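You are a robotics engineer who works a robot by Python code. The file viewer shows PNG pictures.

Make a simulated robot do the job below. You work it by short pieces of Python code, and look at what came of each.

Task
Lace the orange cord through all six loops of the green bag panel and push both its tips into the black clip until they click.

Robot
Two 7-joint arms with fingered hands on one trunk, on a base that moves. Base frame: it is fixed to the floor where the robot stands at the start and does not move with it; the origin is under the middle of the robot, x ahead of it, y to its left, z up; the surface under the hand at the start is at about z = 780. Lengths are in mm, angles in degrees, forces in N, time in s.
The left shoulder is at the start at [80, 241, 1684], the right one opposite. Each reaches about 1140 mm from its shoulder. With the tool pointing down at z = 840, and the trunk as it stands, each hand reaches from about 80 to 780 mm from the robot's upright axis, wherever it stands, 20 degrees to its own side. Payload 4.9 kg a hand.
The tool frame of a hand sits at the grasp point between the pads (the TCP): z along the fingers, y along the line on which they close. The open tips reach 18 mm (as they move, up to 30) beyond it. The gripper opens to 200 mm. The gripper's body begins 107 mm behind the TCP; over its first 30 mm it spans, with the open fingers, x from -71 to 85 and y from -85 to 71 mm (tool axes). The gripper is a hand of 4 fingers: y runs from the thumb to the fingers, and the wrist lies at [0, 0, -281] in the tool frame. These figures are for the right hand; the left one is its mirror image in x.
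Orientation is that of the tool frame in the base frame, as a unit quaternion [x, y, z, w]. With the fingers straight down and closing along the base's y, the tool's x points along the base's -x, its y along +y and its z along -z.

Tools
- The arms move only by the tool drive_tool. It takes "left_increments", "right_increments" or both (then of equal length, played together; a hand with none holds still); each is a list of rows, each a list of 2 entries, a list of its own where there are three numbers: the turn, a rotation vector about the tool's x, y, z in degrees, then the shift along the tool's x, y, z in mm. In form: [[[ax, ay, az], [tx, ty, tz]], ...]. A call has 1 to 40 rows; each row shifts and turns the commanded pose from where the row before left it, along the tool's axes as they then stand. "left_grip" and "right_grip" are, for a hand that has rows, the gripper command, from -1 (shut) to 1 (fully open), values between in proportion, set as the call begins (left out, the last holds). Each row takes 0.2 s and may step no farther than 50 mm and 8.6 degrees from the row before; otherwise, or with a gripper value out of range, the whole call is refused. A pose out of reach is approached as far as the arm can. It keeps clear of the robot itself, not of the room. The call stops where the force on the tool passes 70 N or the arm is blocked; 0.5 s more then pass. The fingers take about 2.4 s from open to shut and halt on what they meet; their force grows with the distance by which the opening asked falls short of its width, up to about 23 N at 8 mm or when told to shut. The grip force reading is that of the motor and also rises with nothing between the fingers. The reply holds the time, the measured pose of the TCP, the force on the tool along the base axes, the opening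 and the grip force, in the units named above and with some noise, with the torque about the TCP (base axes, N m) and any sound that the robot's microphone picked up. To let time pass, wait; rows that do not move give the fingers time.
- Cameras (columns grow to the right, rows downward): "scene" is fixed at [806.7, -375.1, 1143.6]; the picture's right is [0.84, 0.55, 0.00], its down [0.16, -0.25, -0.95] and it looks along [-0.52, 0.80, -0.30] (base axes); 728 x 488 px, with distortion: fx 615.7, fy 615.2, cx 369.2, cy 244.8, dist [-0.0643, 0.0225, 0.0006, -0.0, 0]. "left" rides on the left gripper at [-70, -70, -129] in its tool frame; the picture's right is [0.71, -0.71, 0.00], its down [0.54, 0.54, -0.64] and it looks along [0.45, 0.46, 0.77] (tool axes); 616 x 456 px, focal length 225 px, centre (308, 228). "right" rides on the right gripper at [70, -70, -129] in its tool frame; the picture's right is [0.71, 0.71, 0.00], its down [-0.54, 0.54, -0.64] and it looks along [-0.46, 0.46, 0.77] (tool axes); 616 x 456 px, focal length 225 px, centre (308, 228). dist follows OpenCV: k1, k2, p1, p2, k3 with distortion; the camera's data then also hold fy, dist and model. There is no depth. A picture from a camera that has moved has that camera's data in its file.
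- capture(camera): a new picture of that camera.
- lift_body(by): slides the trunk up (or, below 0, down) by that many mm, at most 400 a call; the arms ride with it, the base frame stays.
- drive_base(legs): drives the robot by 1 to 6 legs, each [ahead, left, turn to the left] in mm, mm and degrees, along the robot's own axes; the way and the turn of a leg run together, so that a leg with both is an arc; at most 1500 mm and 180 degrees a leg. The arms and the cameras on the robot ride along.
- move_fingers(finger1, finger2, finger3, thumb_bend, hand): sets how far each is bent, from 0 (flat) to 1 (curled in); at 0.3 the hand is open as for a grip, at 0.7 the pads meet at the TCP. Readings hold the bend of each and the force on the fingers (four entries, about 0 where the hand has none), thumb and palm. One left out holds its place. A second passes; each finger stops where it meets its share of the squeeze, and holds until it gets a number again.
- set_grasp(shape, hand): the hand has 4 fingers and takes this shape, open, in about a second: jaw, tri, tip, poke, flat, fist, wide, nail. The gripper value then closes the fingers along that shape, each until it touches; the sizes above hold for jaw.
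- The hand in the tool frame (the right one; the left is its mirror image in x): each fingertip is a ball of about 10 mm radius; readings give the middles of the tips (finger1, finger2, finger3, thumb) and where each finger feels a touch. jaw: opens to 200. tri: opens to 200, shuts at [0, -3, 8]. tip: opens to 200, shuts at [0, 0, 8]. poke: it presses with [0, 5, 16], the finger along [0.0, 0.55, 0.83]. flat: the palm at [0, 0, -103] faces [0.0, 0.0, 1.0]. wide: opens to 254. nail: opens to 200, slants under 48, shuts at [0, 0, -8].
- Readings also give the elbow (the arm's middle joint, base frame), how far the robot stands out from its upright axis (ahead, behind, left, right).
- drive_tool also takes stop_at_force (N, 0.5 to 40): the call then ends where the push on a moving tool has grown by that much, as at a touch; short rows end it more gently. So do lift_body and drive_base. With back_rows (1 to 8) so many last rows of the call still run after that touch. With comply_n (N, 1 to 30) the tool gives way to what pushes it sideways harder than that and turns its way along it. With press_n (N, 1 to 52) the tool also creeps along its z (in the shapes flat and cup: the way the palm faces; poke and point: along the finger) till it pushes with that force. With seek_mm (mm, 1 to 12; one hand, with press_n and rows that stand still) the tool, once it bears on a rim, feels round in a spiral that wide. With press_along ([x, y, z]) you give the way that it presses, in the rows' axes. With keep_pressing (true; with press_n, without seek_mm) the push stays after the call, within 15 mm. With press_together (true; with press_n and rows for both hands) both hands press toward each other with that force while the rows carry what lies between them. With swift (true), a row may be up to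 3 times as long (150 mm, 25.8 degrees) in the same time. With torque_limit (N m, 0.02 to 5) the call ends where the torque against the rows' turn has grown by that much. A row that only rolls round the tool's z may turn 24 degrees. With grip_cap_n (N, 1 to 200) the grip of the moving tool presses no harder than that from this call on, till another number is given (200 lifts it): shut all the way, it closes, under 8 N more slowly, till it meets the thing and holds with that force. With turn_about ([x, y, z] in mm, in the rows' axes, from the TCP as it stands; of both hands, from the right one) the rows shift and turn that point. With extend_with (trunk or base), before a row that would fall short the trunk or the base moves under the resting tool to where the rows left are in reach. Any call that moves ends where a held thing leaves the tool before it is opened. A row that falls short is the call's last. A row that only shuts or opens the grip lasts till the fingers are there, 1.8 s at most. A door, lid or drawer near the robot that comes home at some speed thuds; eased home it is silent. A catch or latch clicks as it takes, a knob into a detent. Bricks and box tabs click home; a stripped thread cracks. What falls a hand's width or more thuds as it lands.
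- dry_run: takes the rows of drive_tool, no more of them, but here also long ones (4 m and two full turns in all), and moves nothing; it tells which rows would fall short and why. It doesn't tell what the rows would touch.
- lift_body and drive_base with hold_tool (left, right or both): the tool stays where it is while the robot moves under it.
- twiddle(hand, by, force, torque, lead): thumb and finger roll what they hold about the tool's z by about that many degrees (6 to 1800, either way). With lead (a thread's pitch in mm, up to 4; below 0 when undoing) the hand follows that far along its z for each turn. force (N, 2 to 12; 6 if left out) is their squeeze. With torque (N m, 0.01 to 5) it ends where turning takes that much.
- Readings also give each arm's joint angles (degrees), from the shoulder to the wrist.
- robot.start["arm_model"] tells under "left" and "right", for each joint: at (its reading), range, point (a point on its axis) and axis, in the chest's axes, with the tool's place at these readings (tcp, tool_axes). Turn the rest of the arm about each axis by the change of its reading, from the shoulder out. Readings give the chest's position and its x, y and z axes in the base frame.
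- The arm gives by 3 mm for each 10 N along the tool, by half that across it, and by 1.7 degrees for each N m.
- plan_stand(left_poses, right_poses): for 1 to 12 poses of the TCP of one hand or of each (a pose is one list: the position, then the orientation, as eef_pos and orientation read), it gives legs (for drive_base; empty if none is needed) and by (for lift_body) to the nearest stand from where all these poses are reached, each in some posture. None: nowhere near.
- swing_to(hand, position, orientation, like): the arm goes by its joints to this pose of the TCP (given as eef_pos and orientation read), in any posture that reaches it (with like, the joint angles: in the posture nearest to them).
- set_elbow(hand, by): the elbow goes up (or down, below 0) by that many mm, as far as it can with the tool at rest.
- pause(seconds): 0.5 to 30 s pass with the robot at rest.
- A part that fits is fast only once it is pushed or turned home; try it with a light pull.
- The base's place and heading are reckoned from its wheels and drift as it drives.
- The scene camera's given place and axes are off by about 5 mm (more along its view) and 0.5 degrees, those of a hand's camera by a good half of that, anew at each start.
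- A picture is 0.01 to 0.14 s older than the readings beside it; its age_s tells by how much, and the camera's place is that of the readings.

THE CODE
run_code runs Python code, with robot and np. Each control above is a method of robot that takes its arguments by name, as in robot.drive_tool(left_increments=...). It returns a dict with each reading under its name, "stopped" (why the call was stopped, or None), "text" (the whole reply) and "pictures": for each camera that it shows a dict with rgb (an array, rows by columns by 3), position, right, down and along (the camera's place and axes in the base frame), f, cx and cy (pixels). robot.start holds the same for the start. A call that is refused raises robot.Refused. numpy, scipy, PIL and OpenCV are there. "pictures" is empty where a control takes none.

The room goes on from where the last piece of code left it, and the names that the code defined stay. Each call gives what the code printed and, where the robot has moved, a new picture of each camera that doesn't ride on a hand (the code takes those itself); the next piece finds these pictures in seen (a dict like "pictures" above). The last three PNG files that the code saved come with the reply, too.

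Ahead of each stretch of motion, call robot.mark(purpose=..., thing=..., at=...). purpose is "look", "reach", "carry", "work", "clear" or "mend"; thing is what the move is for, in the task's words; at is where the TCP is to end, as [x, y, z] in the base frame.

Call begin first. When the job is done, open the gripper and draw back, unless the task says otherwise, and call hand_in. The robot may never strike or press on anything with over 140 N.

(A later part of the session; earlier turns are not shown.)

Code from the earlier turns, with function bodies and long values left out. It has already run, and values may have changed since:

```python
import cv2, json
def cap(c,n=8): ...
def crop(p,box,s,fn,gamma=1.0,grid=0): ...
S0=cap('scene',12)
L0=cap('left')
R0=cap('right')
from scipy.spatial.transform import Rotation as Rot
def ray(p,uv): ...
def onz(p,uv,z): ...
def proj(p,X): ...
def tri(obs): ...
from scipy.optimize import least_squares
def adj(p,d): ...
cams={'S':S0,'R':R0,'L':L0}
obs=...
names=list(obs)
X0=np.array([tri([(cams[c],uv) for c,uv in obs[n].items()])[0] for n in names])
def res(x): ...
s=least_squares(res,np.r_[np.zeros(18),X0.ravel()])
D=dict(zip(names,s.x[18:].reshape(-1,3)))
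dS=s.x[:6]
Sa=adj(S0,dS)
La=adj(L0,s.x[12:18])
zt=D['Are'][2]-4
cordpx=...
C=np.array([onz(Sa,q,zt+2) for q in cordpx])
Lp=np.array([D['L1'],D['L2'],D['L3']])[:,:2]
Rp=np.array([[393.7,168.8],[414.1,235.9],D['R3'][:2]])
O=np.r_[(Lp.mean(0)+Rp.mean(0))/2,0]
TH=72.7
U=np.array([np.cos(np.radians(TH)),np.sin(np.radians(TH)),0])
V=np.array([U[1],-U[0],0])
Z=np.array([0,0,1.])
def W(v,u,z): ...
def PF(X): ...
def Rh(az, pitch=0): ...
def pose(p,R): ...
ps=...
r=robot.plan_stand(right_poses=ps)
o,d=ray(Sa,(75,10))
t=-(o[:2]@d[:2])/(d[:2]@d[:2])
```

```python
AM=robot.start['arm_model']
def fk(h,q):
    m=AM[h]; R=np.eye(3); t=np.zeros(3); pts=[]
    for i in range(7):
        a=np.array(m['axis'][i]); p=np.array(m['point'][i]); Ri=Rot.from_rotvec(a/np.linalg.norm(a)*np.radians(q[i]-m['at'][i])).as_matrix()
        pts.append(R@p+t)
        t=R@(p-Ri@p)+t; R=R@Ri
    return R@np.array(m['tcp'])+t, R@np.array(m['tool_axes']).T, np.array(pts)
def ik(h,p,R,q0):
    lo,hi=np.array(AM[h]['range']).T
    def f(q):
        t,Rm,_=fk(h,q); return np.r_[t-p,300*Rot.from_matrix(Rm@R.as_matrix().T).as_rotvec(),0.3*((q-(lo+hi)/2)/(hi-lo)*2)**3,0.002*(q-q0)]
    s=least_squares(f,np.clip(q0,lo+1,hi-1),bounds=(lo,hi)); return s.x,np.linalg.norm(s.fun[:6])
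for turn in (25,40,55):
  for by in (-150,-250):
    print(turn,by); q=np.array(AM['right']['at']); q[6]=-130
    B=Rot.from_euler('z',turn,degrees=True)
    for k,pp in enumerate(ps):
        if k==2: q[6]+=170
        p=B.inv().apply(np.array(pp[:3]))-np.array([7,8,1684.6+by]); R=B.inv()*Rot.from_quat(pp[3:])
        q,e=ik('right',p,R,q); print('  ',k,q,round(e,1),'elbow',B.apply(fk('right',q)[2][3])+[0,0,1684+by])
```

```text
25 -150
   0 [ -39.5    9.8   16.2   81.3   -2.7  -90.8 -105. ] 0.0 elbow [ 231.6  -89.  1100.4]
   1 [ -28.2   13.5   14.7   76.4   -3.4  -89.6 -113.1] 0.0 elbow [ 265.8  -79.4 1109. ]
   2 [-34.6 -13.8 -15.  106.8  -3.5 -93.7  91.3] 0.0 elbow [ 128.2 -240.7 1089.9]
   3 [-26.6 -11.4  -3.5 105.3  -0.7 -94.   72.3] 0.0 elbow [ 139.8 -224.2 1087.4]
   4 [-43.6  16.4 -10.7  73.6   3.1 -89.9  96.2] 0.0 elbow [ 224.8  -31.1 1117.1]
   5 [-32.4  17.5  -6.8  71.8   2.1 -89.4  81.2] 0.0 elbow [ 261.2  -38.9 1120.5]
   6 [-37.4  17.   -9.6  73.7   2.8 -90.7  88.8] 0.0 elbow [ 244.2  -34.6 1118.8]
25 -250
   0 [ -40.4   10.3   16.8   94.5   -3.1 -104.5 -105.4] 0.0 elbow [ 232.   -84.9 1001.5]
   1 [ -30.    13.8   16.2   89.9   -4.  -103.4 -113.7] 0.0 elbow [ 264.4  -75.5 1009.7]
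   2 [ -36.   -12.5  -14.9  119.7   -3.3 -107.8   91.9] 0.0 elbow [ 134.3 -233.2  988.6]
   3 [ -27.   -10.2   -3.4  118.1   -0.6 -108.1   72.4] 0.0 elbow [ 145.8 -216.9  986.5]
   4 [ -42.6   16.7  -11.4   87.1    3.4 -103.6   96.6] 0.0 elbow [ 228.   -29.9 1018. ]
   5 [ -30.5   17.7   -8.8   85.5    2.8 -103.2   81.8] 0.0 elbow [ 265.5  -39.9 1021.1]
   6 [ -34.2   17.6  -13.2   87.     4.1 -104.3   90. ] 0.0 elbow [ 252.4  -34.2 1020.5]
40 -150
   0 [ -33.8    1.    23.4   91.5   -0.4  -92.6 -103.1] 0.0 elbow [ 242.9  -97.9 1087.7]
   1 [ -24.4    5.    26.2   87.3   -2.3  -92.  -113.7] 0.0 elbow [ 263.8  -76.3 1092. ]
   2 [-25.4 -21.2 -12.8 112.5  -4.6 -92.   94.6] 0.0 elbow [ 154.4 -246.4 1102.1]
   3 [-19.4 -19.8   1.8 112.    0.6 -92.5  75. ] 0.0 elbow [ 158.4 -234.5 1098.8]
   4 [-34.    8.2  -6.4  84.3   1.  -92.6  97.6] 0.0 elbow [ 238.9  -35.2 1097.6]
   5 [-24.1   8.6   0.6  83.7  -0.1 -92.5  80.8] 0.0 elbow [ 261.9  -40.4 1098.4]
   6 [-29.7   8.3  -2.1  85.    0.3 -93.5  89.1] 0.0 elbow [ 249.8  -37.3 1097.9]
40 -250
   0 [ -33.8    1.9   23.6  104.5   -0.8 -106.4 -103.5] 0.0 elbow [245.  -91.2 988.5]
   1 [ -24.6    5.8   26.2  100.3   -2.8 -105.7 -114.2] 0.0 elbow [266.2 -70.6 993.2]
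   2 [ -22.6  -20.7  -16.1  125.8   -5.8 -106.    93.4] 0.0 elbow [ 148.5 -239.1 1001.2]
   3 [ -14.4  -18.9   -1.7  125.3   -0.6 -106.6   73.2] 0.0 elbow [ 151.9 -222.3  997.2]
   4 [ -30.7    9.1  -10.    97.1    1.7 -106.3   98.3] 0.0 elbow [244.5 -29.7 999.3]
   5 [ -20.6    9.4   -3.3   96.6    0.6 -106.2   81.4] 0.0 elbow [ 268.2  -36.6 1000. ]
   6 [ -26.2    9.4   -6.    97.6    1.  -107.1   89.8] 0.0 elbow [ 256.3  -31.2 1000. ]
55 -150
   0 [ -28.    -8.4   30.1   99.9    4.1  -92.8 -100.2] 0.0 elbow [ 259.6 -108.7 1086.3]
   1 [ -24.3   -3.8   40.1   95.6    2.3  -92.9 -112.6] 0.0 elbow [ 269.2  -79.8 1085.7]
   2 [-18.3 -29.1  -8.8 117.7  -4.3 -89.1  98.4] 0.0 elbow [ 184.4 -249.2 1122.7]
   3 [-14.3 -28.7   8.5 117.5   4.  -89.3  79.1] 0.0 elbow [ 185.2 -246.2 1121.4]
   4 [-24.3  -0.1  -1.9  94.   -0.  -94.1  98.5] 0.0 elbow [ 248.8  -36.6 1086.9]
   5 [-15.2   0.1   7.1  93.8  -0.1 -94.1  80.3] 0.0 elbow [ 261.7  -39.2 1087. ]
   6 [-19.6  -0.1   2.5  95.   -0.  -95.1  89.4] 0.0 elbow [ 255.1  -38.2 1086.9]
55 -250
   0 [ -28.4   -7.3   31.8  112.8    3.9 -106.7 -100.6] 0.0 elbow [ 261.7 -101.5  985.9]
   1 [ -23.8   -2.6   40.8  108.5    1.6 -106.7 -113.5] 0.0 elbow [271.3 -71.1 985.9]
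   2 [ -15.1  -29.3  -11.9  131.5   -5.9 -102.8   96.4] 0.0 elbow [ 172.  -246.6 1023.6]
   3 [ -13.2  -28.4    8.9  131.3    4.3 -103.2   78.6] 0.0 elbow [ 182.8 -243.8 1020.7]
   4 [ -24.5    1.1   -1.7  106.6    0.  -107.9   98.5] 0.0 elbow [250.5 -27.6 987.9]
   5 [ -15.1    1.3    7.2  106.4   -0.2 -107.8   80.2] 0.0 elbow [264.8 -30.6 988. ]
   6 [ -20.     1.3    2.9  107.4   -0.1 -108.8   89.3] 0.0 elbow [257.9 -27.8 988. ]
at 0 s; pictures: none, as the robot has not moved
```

```python
from scipy.spatial.transform import Slerp
from scipy.interpolate import CubicSpline, PchipInterpolator
ST=dict(robot.start)
def upd(r):
    global ST
    if 'right_eef_pos' in r: ST=r
    return r
def cur(h='right',n=1):
    return np.array(ST[h+'_eef_pos'],float),Rot.from_quat(ST[h+'_orientation'])
def rows_from(p0,R0,poses):
    rows=[]
    for p,R in poses:
        rows.append([list(map(float,np.degrees((R0.inv()*R).as_rotvec()))),list(map(float,R0.inv().apply(np.asarray(p)-p0)))]); p0,R0=np.asarray(p,float),R
    return rows
def path(p0,R0,wps,step=30,astep=7,ease=True,smooth=True):
    # wps: list of (p,R); smooth curve through them, eased at both ends
    P=np.array([p0]+[w[0] for w in wps],float); Rs=Rot.concatenate([R0]+[w[1] for w in wps])
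    seg=np.maximum(np.linalg.norm(np.diff(P,axis=0),axis=1)/step,[np.degrees((Rs[i].inv()*Rs[i+1]).magnitude())/astep for i in range(len(wps))]); seg=np.maximum(seg,1e-3)
    T=np.r_[0,np.cumsum(seg)]; n=int(np.ceil(T[-1]))
    if ease and n>=2:
        w=np.r_[0.45,np.ones(n-1),0.45] if T[-1]<=n-0.1 else np.r_[0.5,np.ones(n-1),0.5]
    else: w=np.ones(max(n,1))
    t=np.minimum(np.cumsum(w)/w.sum()*T[-1],T[-1])
    f=PchipInterpolator(T,P) if smooth and len(wps)>1 else (lambda t:np.stack([np.interp(t,T,P[:,k]) for k in range(3)],-1))
    return list(zip(f(t),Slerp(T,Rs)(t)))
def show(r,h='right'):
    p,R=np.array(r[h+'_eef_pos']),Rot.from_quat(r[h+'_orientation']); m=R.as_matrix()
    print('t',r['time_s'],'stop',r['stopped'],'| pos',p,'PF',PF(p),'az %.1f'%np.degrees(np.arctan2(m[1,0],m[0,0])),'z',np.round(m[:,2],3).tolist(),'F',r[h+'_force'],'w',r[h+'_width'],'g',r[h+'_grip_force'],'ff',r[h+'_finger forces'])
    extra=[l for l in r['text'].split('\n') if not l.startswith(('left_','right_','time_s','trunk travel','robot x','stands out','chest'))]
    if extra: print('   ',extra)
pL,RL=cur('left')
tgt=(np.array([170,390,1100.]),Rot.from_euler('z',25,degrees=True)*RL*Rot.from_rotvec([0,0,0]))
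for tilt in (0,15,25):
    Rt=Rot.from_rotvec(np.radians(tilt)*np.array([np.sin(1.0),-np.cos(1.0),0]))*tgt[1]
    rows=rows_from(pL,RL,path(pL,RL,[(tgt[0],Rt)],step=40))
    print(tilt,len(rows),robot.dry_run(left_increments=rows)['text'])
```

```text
0 9 every row is in reach
left fingertips at the last pose, as now bent (base frame): [[268.0, 437.0, 1092.0], [122.0, 490.0, 1091.0], [69.0, 344.0, 1091.0], [215.0, 290.0, 1092.0]]
15 9 every row is in reach
left fingertips at the last pose, as now bent (base frame): [[267.0, 436.0, 1116.0], [122.0, 490.0, 1107.0], [71.0, 348.0, 1068.0], [217.0, 294.0, 1077.0]]
25 9 every row is in reach
left fingertips at the last pose, as now bent (base frame): [[265.0, 432.0, 1132.0], [121.0, 488.0, 1117.0], [75.0, 354.0, 1053.0], [220.0, 298.0, 1068.0]]
at 0 s; pictures: scene
```

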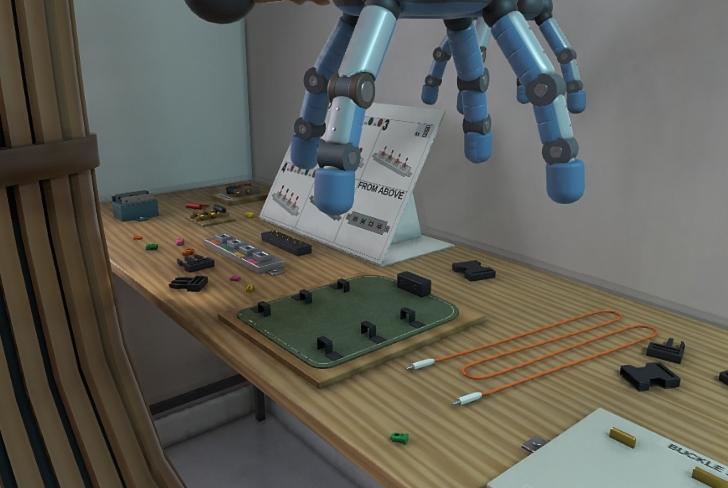

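```python
rows=rows_from(pL,RL,path(pL,RL,[tgt],step=40))
robot.mark(purpose='clear',thing='left hand, away from the green bag panel',at=[170,390,1100])
r=upd(robot.drive_tool(left_increments=rows)); show(r,'left'); print(r['left_elbow'],r['stands out'])
robot.mark(purpose='reach',thing='tip of the orange cord',at=[511,290,917])
r=upd(robot.drive_base(legs=[[0,0,26]])); show(r); print(r['robot x, y, heading'])
R1c=cap('right'); S1c=cap('scene'); st1=dict(robot.capture(camera='right'))
print(st1.keys())
crop(R1c,(0,0,616,456),2,'a.png',0.8,50)
```

```text
t 5.2 stop None | pos [ 168.   390.6 1099. ] PF [-209.5   74.5 1099. ] az -155.3 z [0.003, 0.005, -1.0] F [0.4, 0.4, 0.0] w 199.9 g 0.1 ff [0.1, 0.0, 0.0, 0.0, 0.0, 0.0]
    ["left joints allow a turn about the tool's z of: [300.0, -20.0]"]
[-224.5, 253.6, 1357.4] [706.0, 310.0, 503.0, 349.0]
t 6.9 stop None | pos [ 510.9  289.7 1066.9] PF [ 147.9   80.1 1066.9] az -154.1 z [-0.001, -0.006, -1.0] F [-0.2, 0.4, 0.2] w 200.0 g 0.0 ff [0.1, 0.0, 0.0, 0.1, 0.0, 0.0]
[-0.7, -2.2, 26.1]
dict_keys(['stopped', 'text', 'taken', 'pictures'])
at 7 s; pictures: scene, a.png
```

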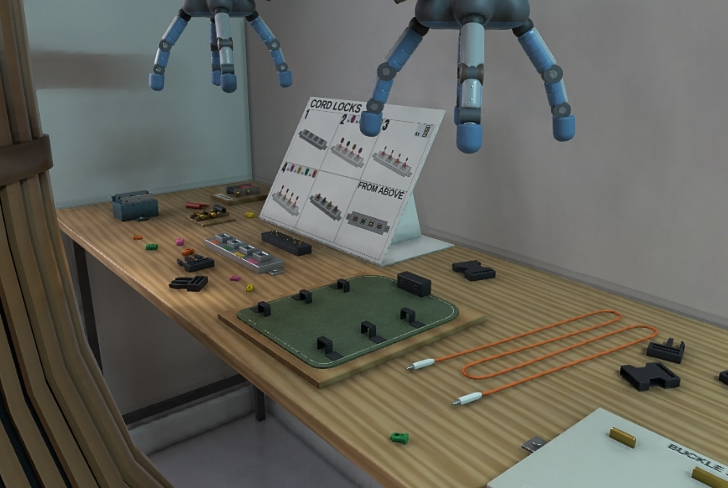

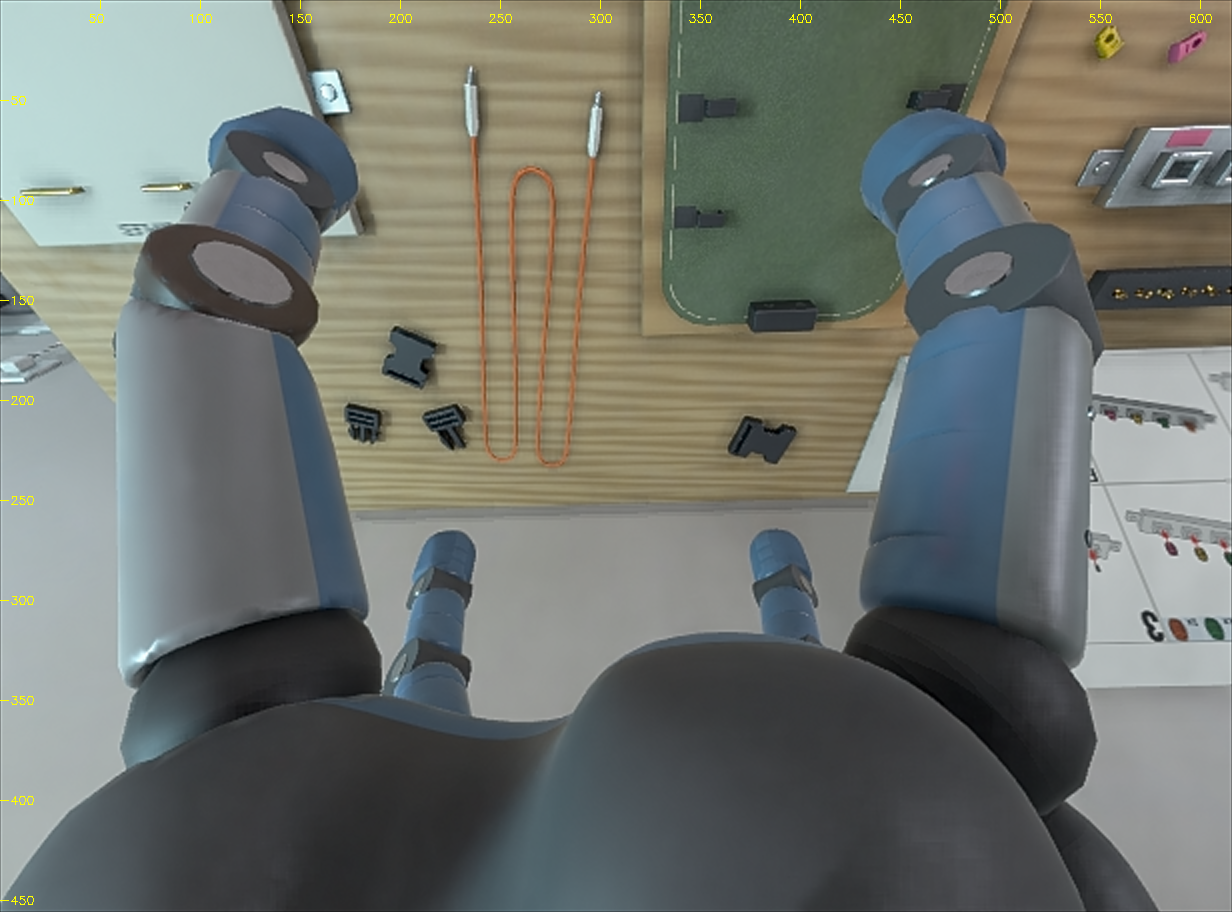

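```python
LOG=[]
def snap(n=6,scene=True):
    Rc=cap('right',n); Sc=cap('scene',n) if scene else None
    LOG.append(dict(R=Rc,S=Sc,st={k:v for k,v in ST.items() if k!='pictures'})); return Rc,Sc
LOG.append(dict(R=R1c,S=S1c,st={k:v for k,v in ST.items() if k!='pictures'}))
r=upd(robot.lift_body(by=-150)); show(r)
r=upd(robot.set_grasp(shape='nail',hand='right')); show(r); print(r['right_fingertips'],r['right_bend'])
Rc,Sc=snap()
crop(Rc,(0,0,616,456),2,'a.png',0.8,50)
```

```text
t 9.3 stop None | pos [510.3 287.6 916. ] PF [148.   77.9 916. ] az -154.2 z [0.0, -0.002, -1.0] F [-0.6, 0.0, 0.1] w 200.0 g 0.0 ff [0.0, 0.0, 0.0, 0.0, 0.0, 0.0]
t 10.2 stop None | pos [510.5 287.7 915.7] PF [148.1  78.1 915.7] az -154.2 z [0.0, -0.002, -1.0] F [0.0, -0.7, -0.3] w 200.0 g 0.1 ff [0.0, 0.0, 0.1, 0.1, 0.0, 0.1]
[[145.9, -0.4, -12.1], [-0.1, 108.6, 8.3], [-146.2, -0.3, -12.6], [-0.4, -110.1, 7.6]] [0.0, 0.3, 0.0, 0.3]
at 10 s; pictures: scene, a.png
```

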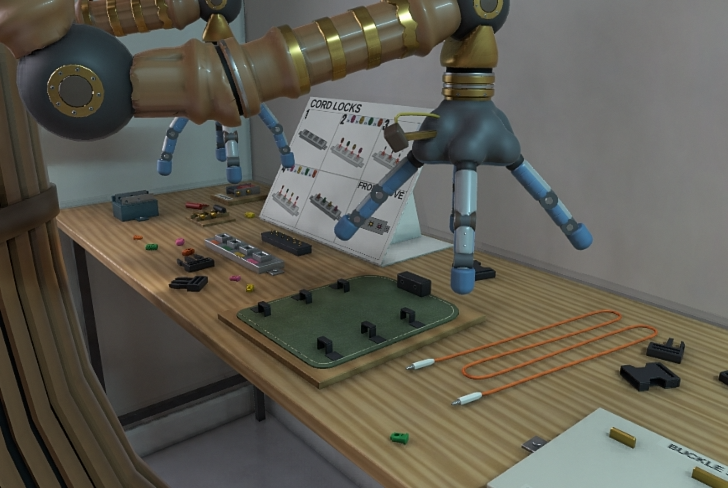

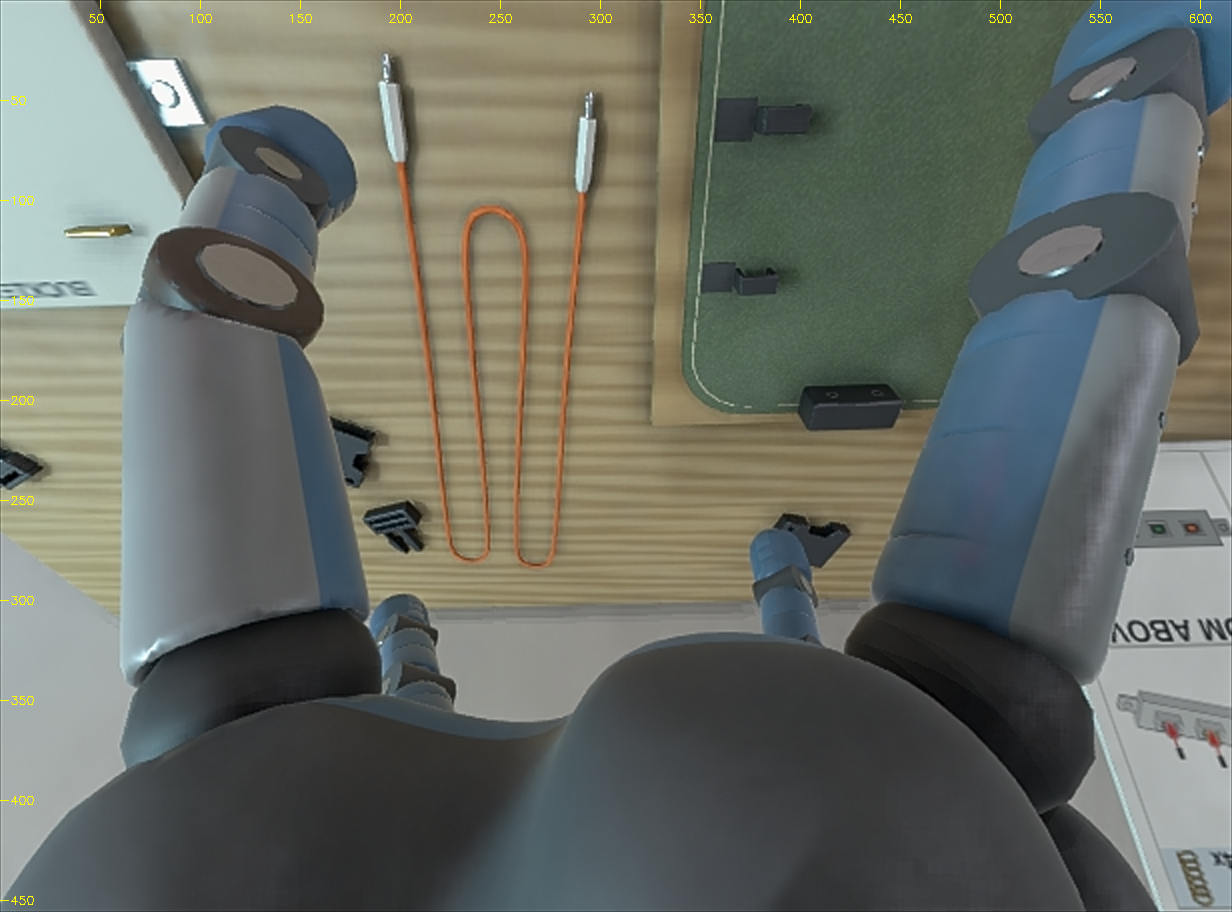

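```python
crop(Rc,(270,35,420,155),9,'a.png',0.7,10)
crop(Rc,(320,120,470,225),9,'b.png',0.55,10)
crop(R1c,(220,25,420,175),7,'c.png',0.7,10)
```

```text
at 10 s; pictures: a.png, b.png, c.png
```

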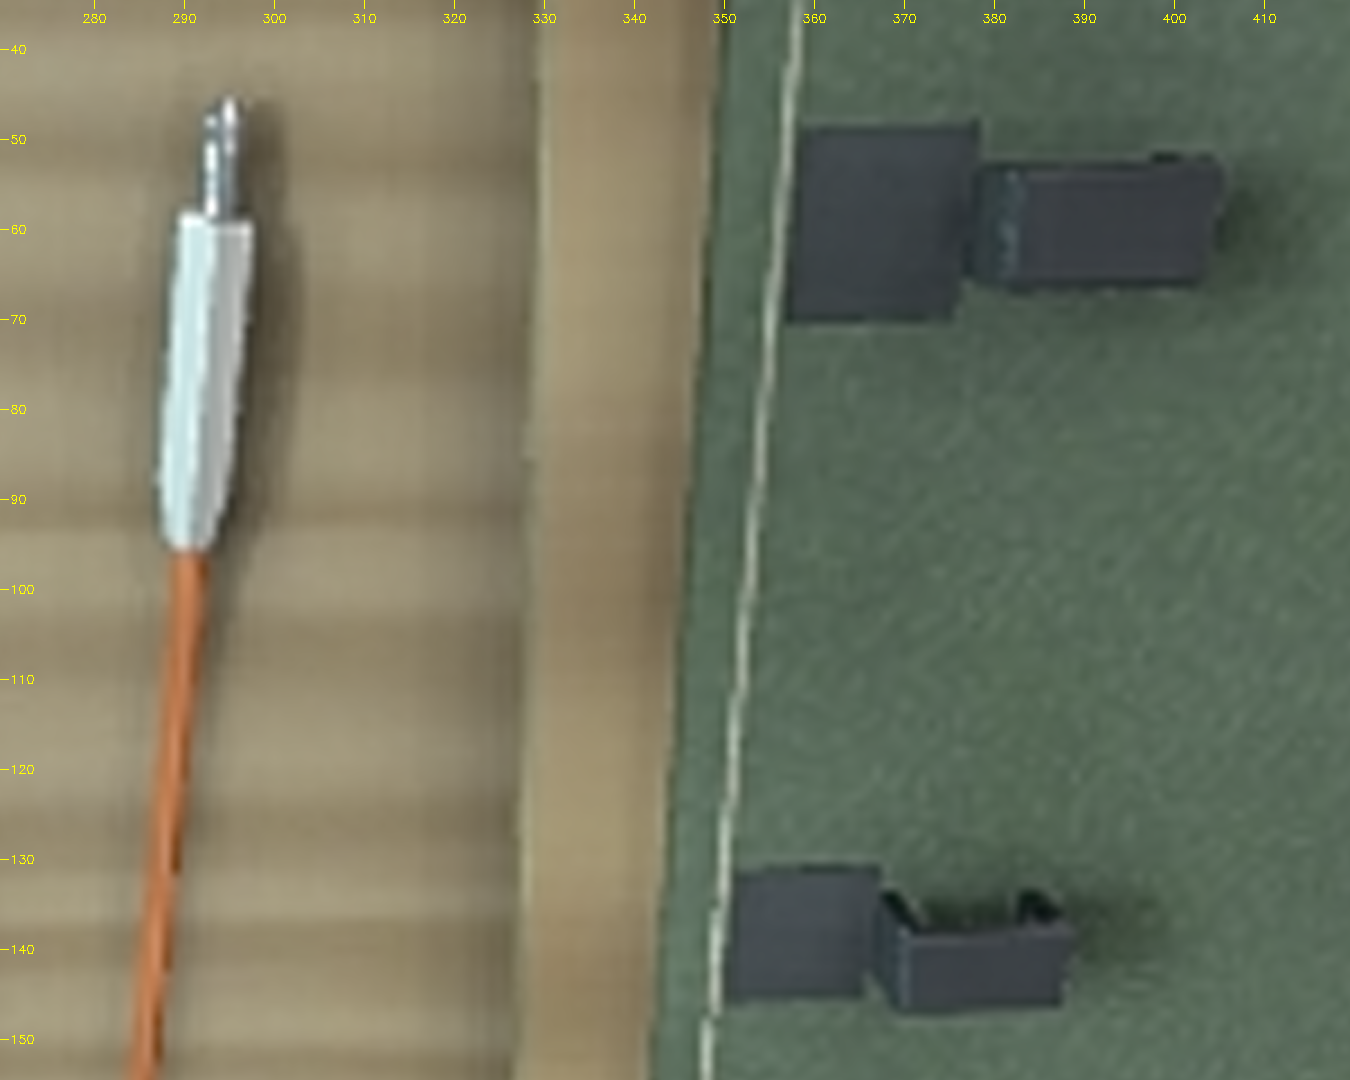

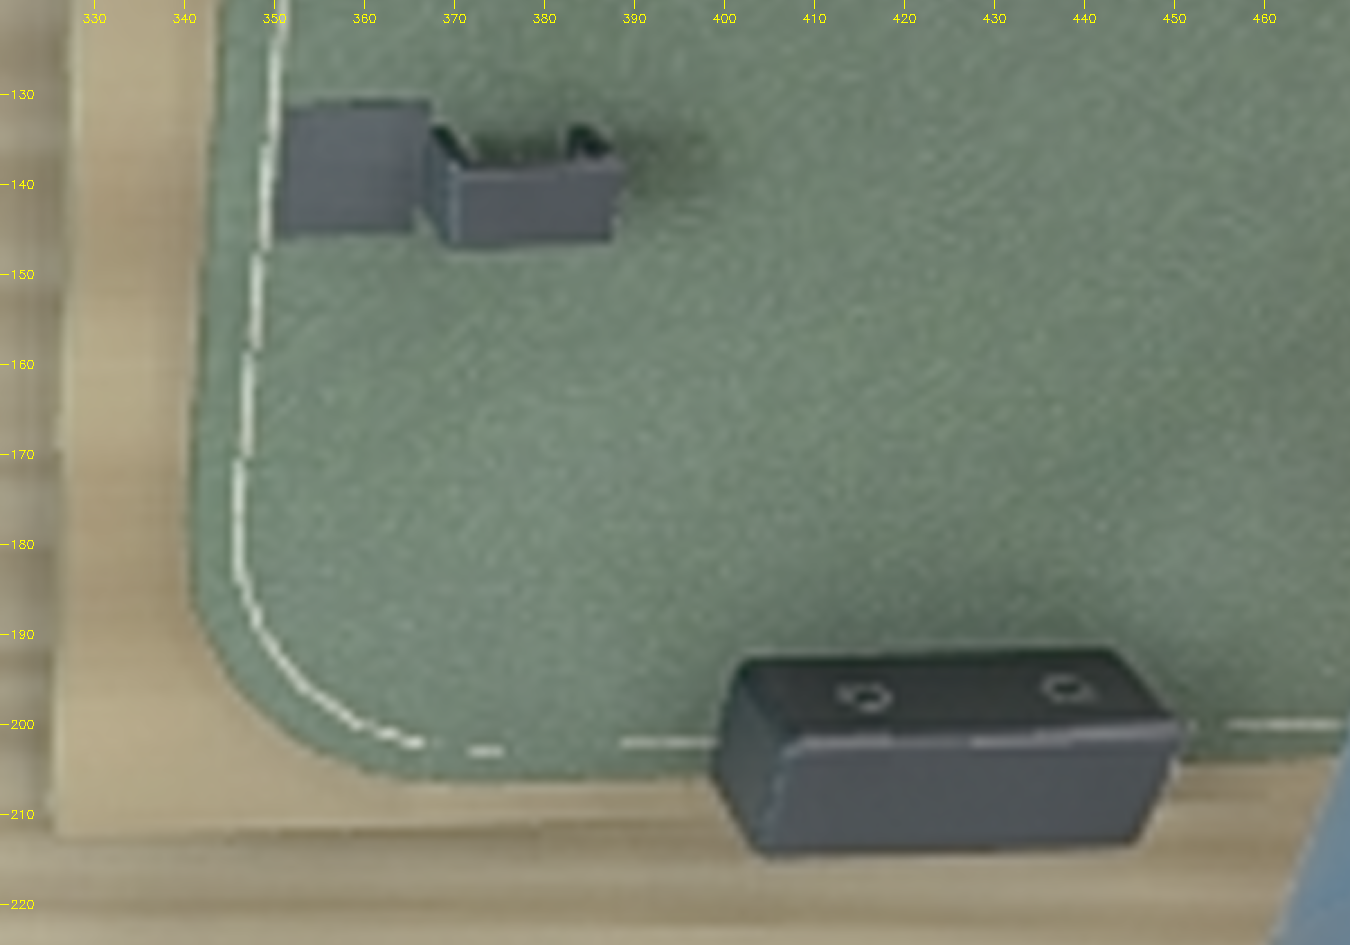

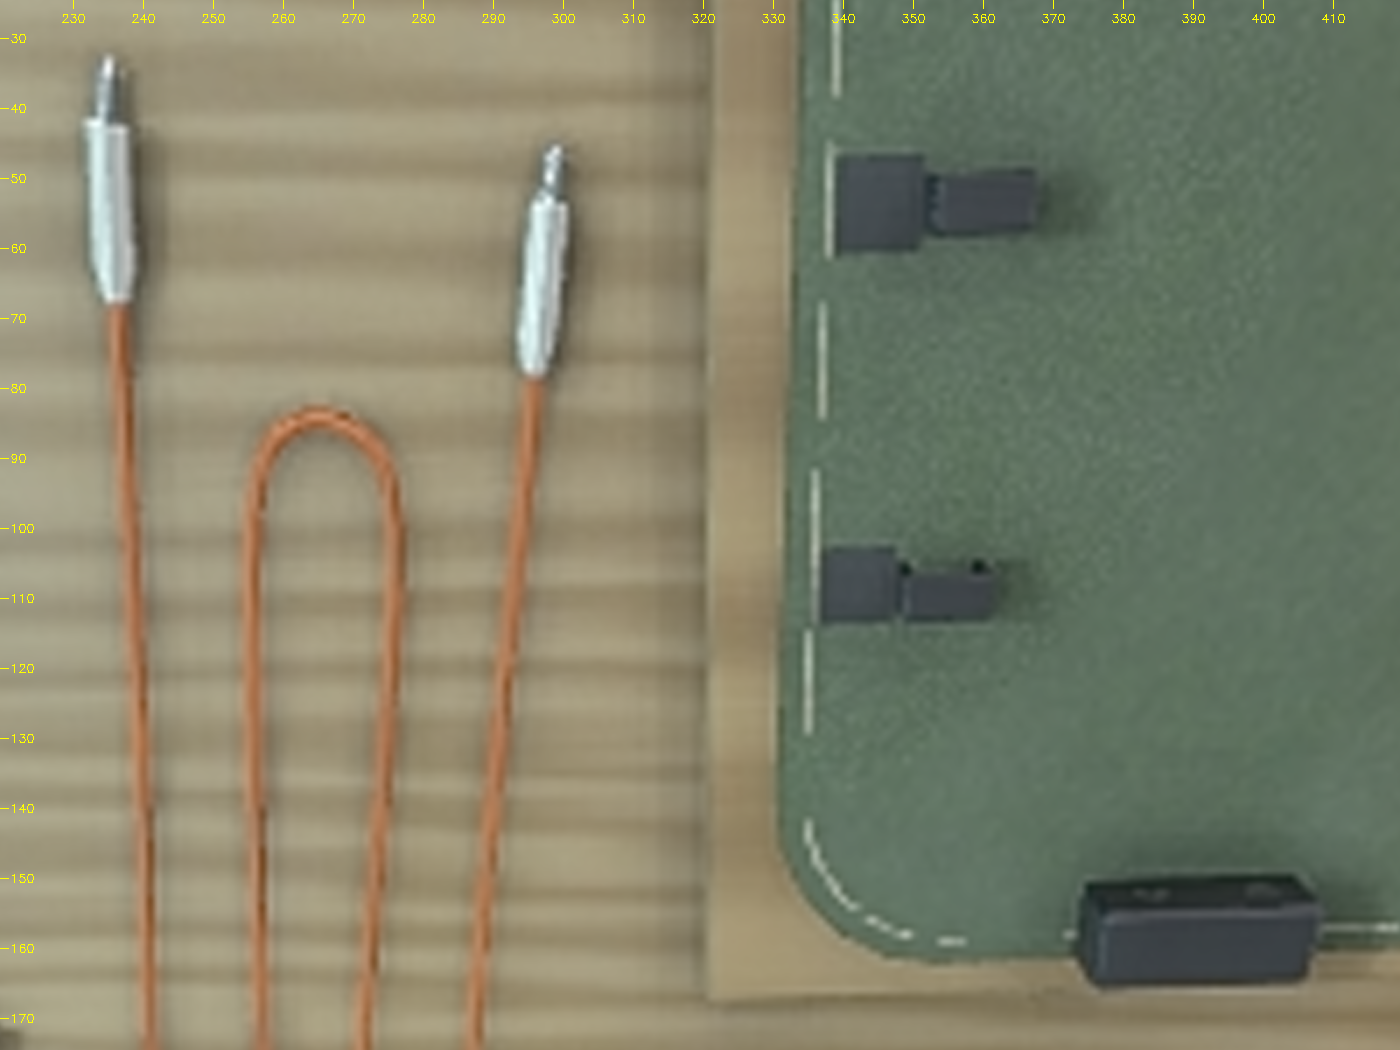

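```python
def toolR(p):
    # tool rotation from the right camera's nominal axes
    return np.c_[p['right'],p['down'],p['along']]@CT.T
p=LOG[1]['R']; Rt=Rot.from_quat(LOG[1]['st']['right_orientation']).as_matrix()
CT=Rt.T@np.c_[p['right'],p['down'],p['along']]; print(np.round(CT,4).tolist(), Rt.T@(p['position']-np.array(LOG[1]['st']['right_eef_pos'])))
ca=np.array([-70,70,118.]);
al=np.array([-0.4535,0.4535,0.7672]); al/=np.linalg.norm(al); ri=np.array([1,1,0])/np.sqrt(2); CT=np.c_[ri,np.cross(al,ri),al]; CP=np.array([70,-70,-129.])
def cap(c,n=8):
    ps_=[robot.capture(camera=c)['pictures'][c] for i in range(n)]
    p=dict(ps_[-1]); p['rgb']=np.mean([q['rgb'].astype(np.float32) for q in ps_],0)
    p['sd']=np.std([q['position'] for q in ps_],0)
    for k in ('position','right','down','along'): p[k]=np.mean([q[k] for q in ps_],0)
    return p
pp=cap('right',8); print(pp['sd'],pp['position'],p['position'])
def hadj(p,he):
    Rt=toolR(p); d=np.r_[Rt@he[:3],Rt@he[3:6]]; return adj(p,d)
PN=['ox','oy','th','zb','zp','lv','lu','a','b','zt','cu0','cu1','cv','cz','hv','hz','bv','bu0','bu1']
P0=dict(ox=O[0],oy=O[1],th=TH,zb=788,zp=790,lv=72,lu=70,a=10,b=5,zt=808,cu0=141,cu1=161,cv=28,cz=816,hv=15,hz=803,bv=125,bu0=-116,bu1=172)
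def mpt(P,e):
    v,u,z=eval(e,{},P); t=np.radians(P['th']); return np.array([P['ox']+u*np.cos(t)+v*np.sin(t),P['oy']+u*np.sin(t)-v*np.cos(t),z])
IM={'S':S0,'h0':LOG[0]['R'],'h1':LOG[1]['R']}
OB=[('h1','lv+a,-b,zt',(382,52.8)),('h1','lv-a,-b,zt',(405.5,52.3)),('h1','lv-a,b,zt',(403,66.3)),('h1','lv+a,b,zt',(380.5,66.8)),
('h1','lv+a,lu-b,zt',(370.3,138.3)),('h1','lv-a,lu-b,zt',(388.7,137.7)),('h1','lv-a,lu+b,zt',(387,146.3)),('h1','lv+a,lu+b,zt',(369.3,147.2)),('h1','lv+a,lu-b,zp',(367.3,133.7)),('h1','lv-a,lu-b,zp',(385,133.2)),
('h1','cv,cu0,cz',(407.5,201.5)),('h1','-cv,cu0,cz',(450.8,199.7)),('h1','-cv,cu1,cz',(446,213.3)),('h1','cv,cu1,cz',(404,215)),('h1','cv,cu0,zp',(401.7,192.8)),('h1','-cv,cu0,zp',(443.3,191.5)),('h1','hv,cu0,hz',(415.8,197)),('h1','-hv,cu0,hz',(438,196)),('h1','bv,bu1,zb',(325.4,212.6)),
('h0','lv-a,-b,zt',(368,48.7)),('h0','lv-a,b,zt',(367.3,57.8)),('h0','lv+a,b,zt',(352.8,58.3)),('h0','lv-a,lu+b,zt',(361.2,113.2)),('h0','lv+a,lu+b,zt',(348.8,113.5)),('h0','-cv,cu1,cz',(406,164.6)),('h0','cv,cu1,cz',(376,166)),('h0','-cv,cu0,cz',(408.3,153.4)),('h0','bv,bu1,zb',(321,167.6)),
('S','-cv,cu0,cz',(397,274)),('S','-cv,cu1,cz',(406.5,270.7)),('S','cv,cu1,cz',(430.5,280)),('S','cv,cu0,cz',(421.3,283.3)),('S','cv,cu0,zp',(421.3,296.5)),('S','-cv,cu0,zp',(397,286.7)),('S','-hv,cu0,hz',(401.7,281.3)),('S','hv,cu0,hz',(414.3,286.5)),
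('S','lv-a,lu-b,zt',(400.2,309)),('S','lv-a,lu+b,zt',(405,307)),('S','lv+a,lu+b,zt',(414.7,311)),('S','lv+a,lu-b,zp',(408.7,322.7)),('S','lv-a,lu-b,zp',(400.2,319)),
('S','lv,-lu,zt',(324.2,339.5)),('S','lv,0,zt',(367.8,324)),('S','-lv,-lu,zt',(263.8,304.3)),('S','-lv,0,zt',(305.5,292.3)),('S','-lv,lu,zt',(343,281.2)),
('S','bv,bu0,zb',(319,382.5)),('S','bv,bu1,zb',(485,316)),('S','-bv,bu0,zb',(217.5,314)),('S','bv,bu0,zb-bt',(319,388.3))]
PN.append('bt'); P0['bt']=8
FREE={'Apt':[('S',(405.3,368)),('h0',(298.8,45)),('h1',(294.8,45.3))],'Asl':[('S',(412.8,366)),('h0',(298.2,53.3)),('h1',(293.7,58.7))],'Are':[('S',(434,360.3)),('h0',(295.9,78.4)),('h1',(290.6,95.7))],
'Bpt':[('S',(450.7,403.7)),('h0',(235,32.3))],'Bre':[('S',(481.5,394)),('h0',(236.3,67.7))]}
def solve(verbose=True):
    global PM,HE,Sa,FP,dS
    hs=[k for k in IM if k!='S']; fn=list(FREE)
    def unpack(x):
        P=dict(zip(PN,x[:len(PN)])); i=len(PN); he=x[i:i+6]; ds=x[i+6:i+12]; i+=12
        dh={k:x[i+6*j:i+6*j+6] for j,k in enumerate(hs)}; i+=6*len(hs)
        return P,he,ds,dh,dict(zip(fn,x[i:].reshape(-1,3)))
    def res(x,det=False):
        P,he,ds,dh,F=unpack(x); C={k:adj(hadj(IM[k],he),dh[k]) for k in hs}; C['S']=adj(IM['S'],ds); r=[];lab=[]
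        for c,e,uv in OB: r+=list((proj(C[c],mpt(P,e))-uv)/0.4); lab.append((c,e))
        for n in fn:
            for c,uv in FREE[n]: r+=list((proj(C[c],F[n])-uv)/0.5); lab.append((c,n))
        if det: return lab,np.array(r).reshape(-1,2)*0.4
        r+=list(he/[2,2,2,.3,.3,.3])+list(ds/[6,6,5,.4,.4,.6])
        for k in hs: r+=list(dh[k]/[.3,.3,.3,.06,.06,.06])
        for e,val,sd in CON: r.append((eval(e,{},P)-val)/sd)
        return np.array(r)
    x0=np.r_[[P0[k] for k in PN],np.zeros(12+6*len(hs)),np.ravel([tri([(IM[c],uv) for c,uv in FREE[n]])[0] for n in fn])]
    s=least_squares(res,x0,loss='soft_l1',f_scale=1.5); PM,HE,dS,dh,FP=unpack(s.x); Sa=adj(S0,dS)
    if verbose:
        print('cost',s.cost,{k:round(v,1) for k,v in PM.items()}); print('he',np.round(HE,2).tolist(),'ds',np.round(dS,2).tolist())
        lab,r=res(s.x,True); print([(l,np.round(q,1).tolist()) for l,q in zip(lab,r) if np.abs(q).max()>0.8])
    setframe()
def setframe():
    global O,TH,U,V
    O=np.array([PM['ox'],PM['oy'],0]); TH=PM['th']; U=np.array([np.cos(np.radians(TH)),np.sin(np.radians(TH)),0]); V=np.array([U[1],-U[0],0])
CON=[]
solve()
for n in FP: print(n,FP[n],PF(FP[n]))
print(np.linalg.norm(FP['Apt']-FP['Are']),np.linalg.norm(FP['Apt']-FP['Asl']))
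h=hadj(IM['h1'],HE); z=FP['Asl'][2]
print('sleeve w',np.linalg.norm(onz(h,(288.6,70),z)-onz(h,(297,70.5),z)),'pin',np.linalg.norm(onz(h,(291.8,54),z)-onz(h,(296.3,54.3),z)),'cord',np.linalg.norm(onz(h,(288.2,102),z)-onz(h,(292.2,102),z)))
```

```text
[[0.7074, -0.5419, -0.4537], [0.7067, 0.5418, 0.455], [-0.0008, -0.6425, 0.7663]] [  67.5  -70.7 -129.8]
[0. 0. 0.] [ 480.4  194.9 1045.7] [ 480.4  194.9 1045.7]
cost 30.89508012630128 {'ox': np.float64(347.8), 'oy': np.float64(251.8), 'th': np.float64(72.7), 'zb': np.float64(787.3), 'zp': np.float64(793.0), 'lv': np.float64(71.3), 'lu': np.float64(69.7), 'a': np.float64(9.6), 'b': np.float64(4.7), 'zt': np.float64(806.8), 'cu0': np.float64(139.6), 'cu1': np.float64(159.6), 'cv': np.float64(26.4), 'cz': np.float64(814.7), 'hv': np.float64(13.7), 'hz': np.float64(805.9), 'bv': np.float64(123.5), 'bu0': np.float64(-115.5), 'bu1': np.float64(172.5), 'bt': np.float64(6.9)}
he [0.09, 0.38, 0.07, 0.03, 0.02, -0.07] ds [2.25, -2.88, 0.39, -0.1, -0.05, -0.37]
[(('S', 'lv-a,lu-b,zp'), [-0.3, -1.0]), (('S', 'bv,bu1,zb'), [0.5, -0.9])]
Apt [492.4 194.5 782.7] [155.1 -11.9 782.7]
Asl [497.  203.2 782.7] [157.   -2.2 782.7]
Are [511.3 230.5 782. ] [162.5  28.2 782. ]
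Bpt [571.7 152.8 782.5] [243.2 -28.1 782.5]
Bre [591.5 188.8 782.3] [251.5  12.1 782.3]
40.69516413242569 9.864638584610542
sleeve w 8.065815724154355 pin 4.164859958643554 cord 4.153268750029765
at 10 s; pictures: none, as the robot has not moved
```

```python
def gv(w): return w/100-1
CMD=[None]
def go(wps,step=30,astep=7,grip=None,hold=0,start=None,smooth=True,ease=True,**kw):
    p0,R0=start if start is not None else cur()
    ps_=path(p0,R0,wps,step,astep,ease,smooth) if wps else []
    rows=rows_from(p0,R0,ps_)+[[[0,0,0],[0,0,0]]]*hold
    if grip is not None: kw['right_grip']=grip
    r=upd(robot.drive_tool(right_increments=rows,**kw)); show(r)
    if wps:
        CMD[0]=wps[-1]; p,R=cur(); print('   rows',len(rows),'err',p-wps[-1][0],np.round(np.degrees((R*wps[-1][1].inv()).as_rotvec()),2).tolist())
    return r
def mark(purpose,thing,at): robot.mark(purpose=purpose,thing=thing,at=[float(x) for x in at])
dA=FP['Apt']-FP['Are']; dA[2]=0; dA/=np.linalg.norm(dA); azA=np.degrees(np.arctan2(dA[1],dA[0])); print(azA)
gA=FP['Are']+8*dA
hov=np.r_[gA[:2],815]
mark('reach','first tip of the orange cord',np.r_[gA[:2],782])
r=go([(np.r_[gA[:2]+[1,8],870],Rh(azA-6)),(hov,Rh(azA))],step=12,astep=5,grip=gv(20),hold=1)
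print(r['right_fingertips'],r['right_joint angles'])
Rc,Sc=snap()
p,R=cur(); print(R.inv().apply(Rc['position']-p))
crop(Rc,(0,0,616,456),2,'a.png',0.8,50)
crop(Rc,(230,130,390,290),7,'b.png',0.8,10)
crop(Sc,(370,270,490,385),9,'c.png',0.8,10)
```

```text
-117.61229101056765
t 13.9 stop None | pos [507.5 224.5 818. ] PF [160.6  21.3 818. ] az -117.3 z [0.0, -0.004, -1.0] F [-0.2, 0.7, -0.4] w 20.7 g 0.2 ff [0.0, 0.1, 0.0, 0.1, 0.0, 0.1]
    ["right joints allow a turn about the tool's z of: [280.0, -70.0]"]
   rows 13 err [-0.   1.1  3. ] [-0.26, -0.02, 0.29]
[[141.5, -0.4, -9.5], [0.3, 13.5, -11.0], [-143.0, 0.0, -9.4], [-0.4, -18.8, -9.6]] [-35.9, 8.7, 12.6, 87.1, -2.1, -95.8, -103.6]
[  71.8  -70.6 -127.6]
at 14 s; pictures: scene, a.png, b.png, c.png
```

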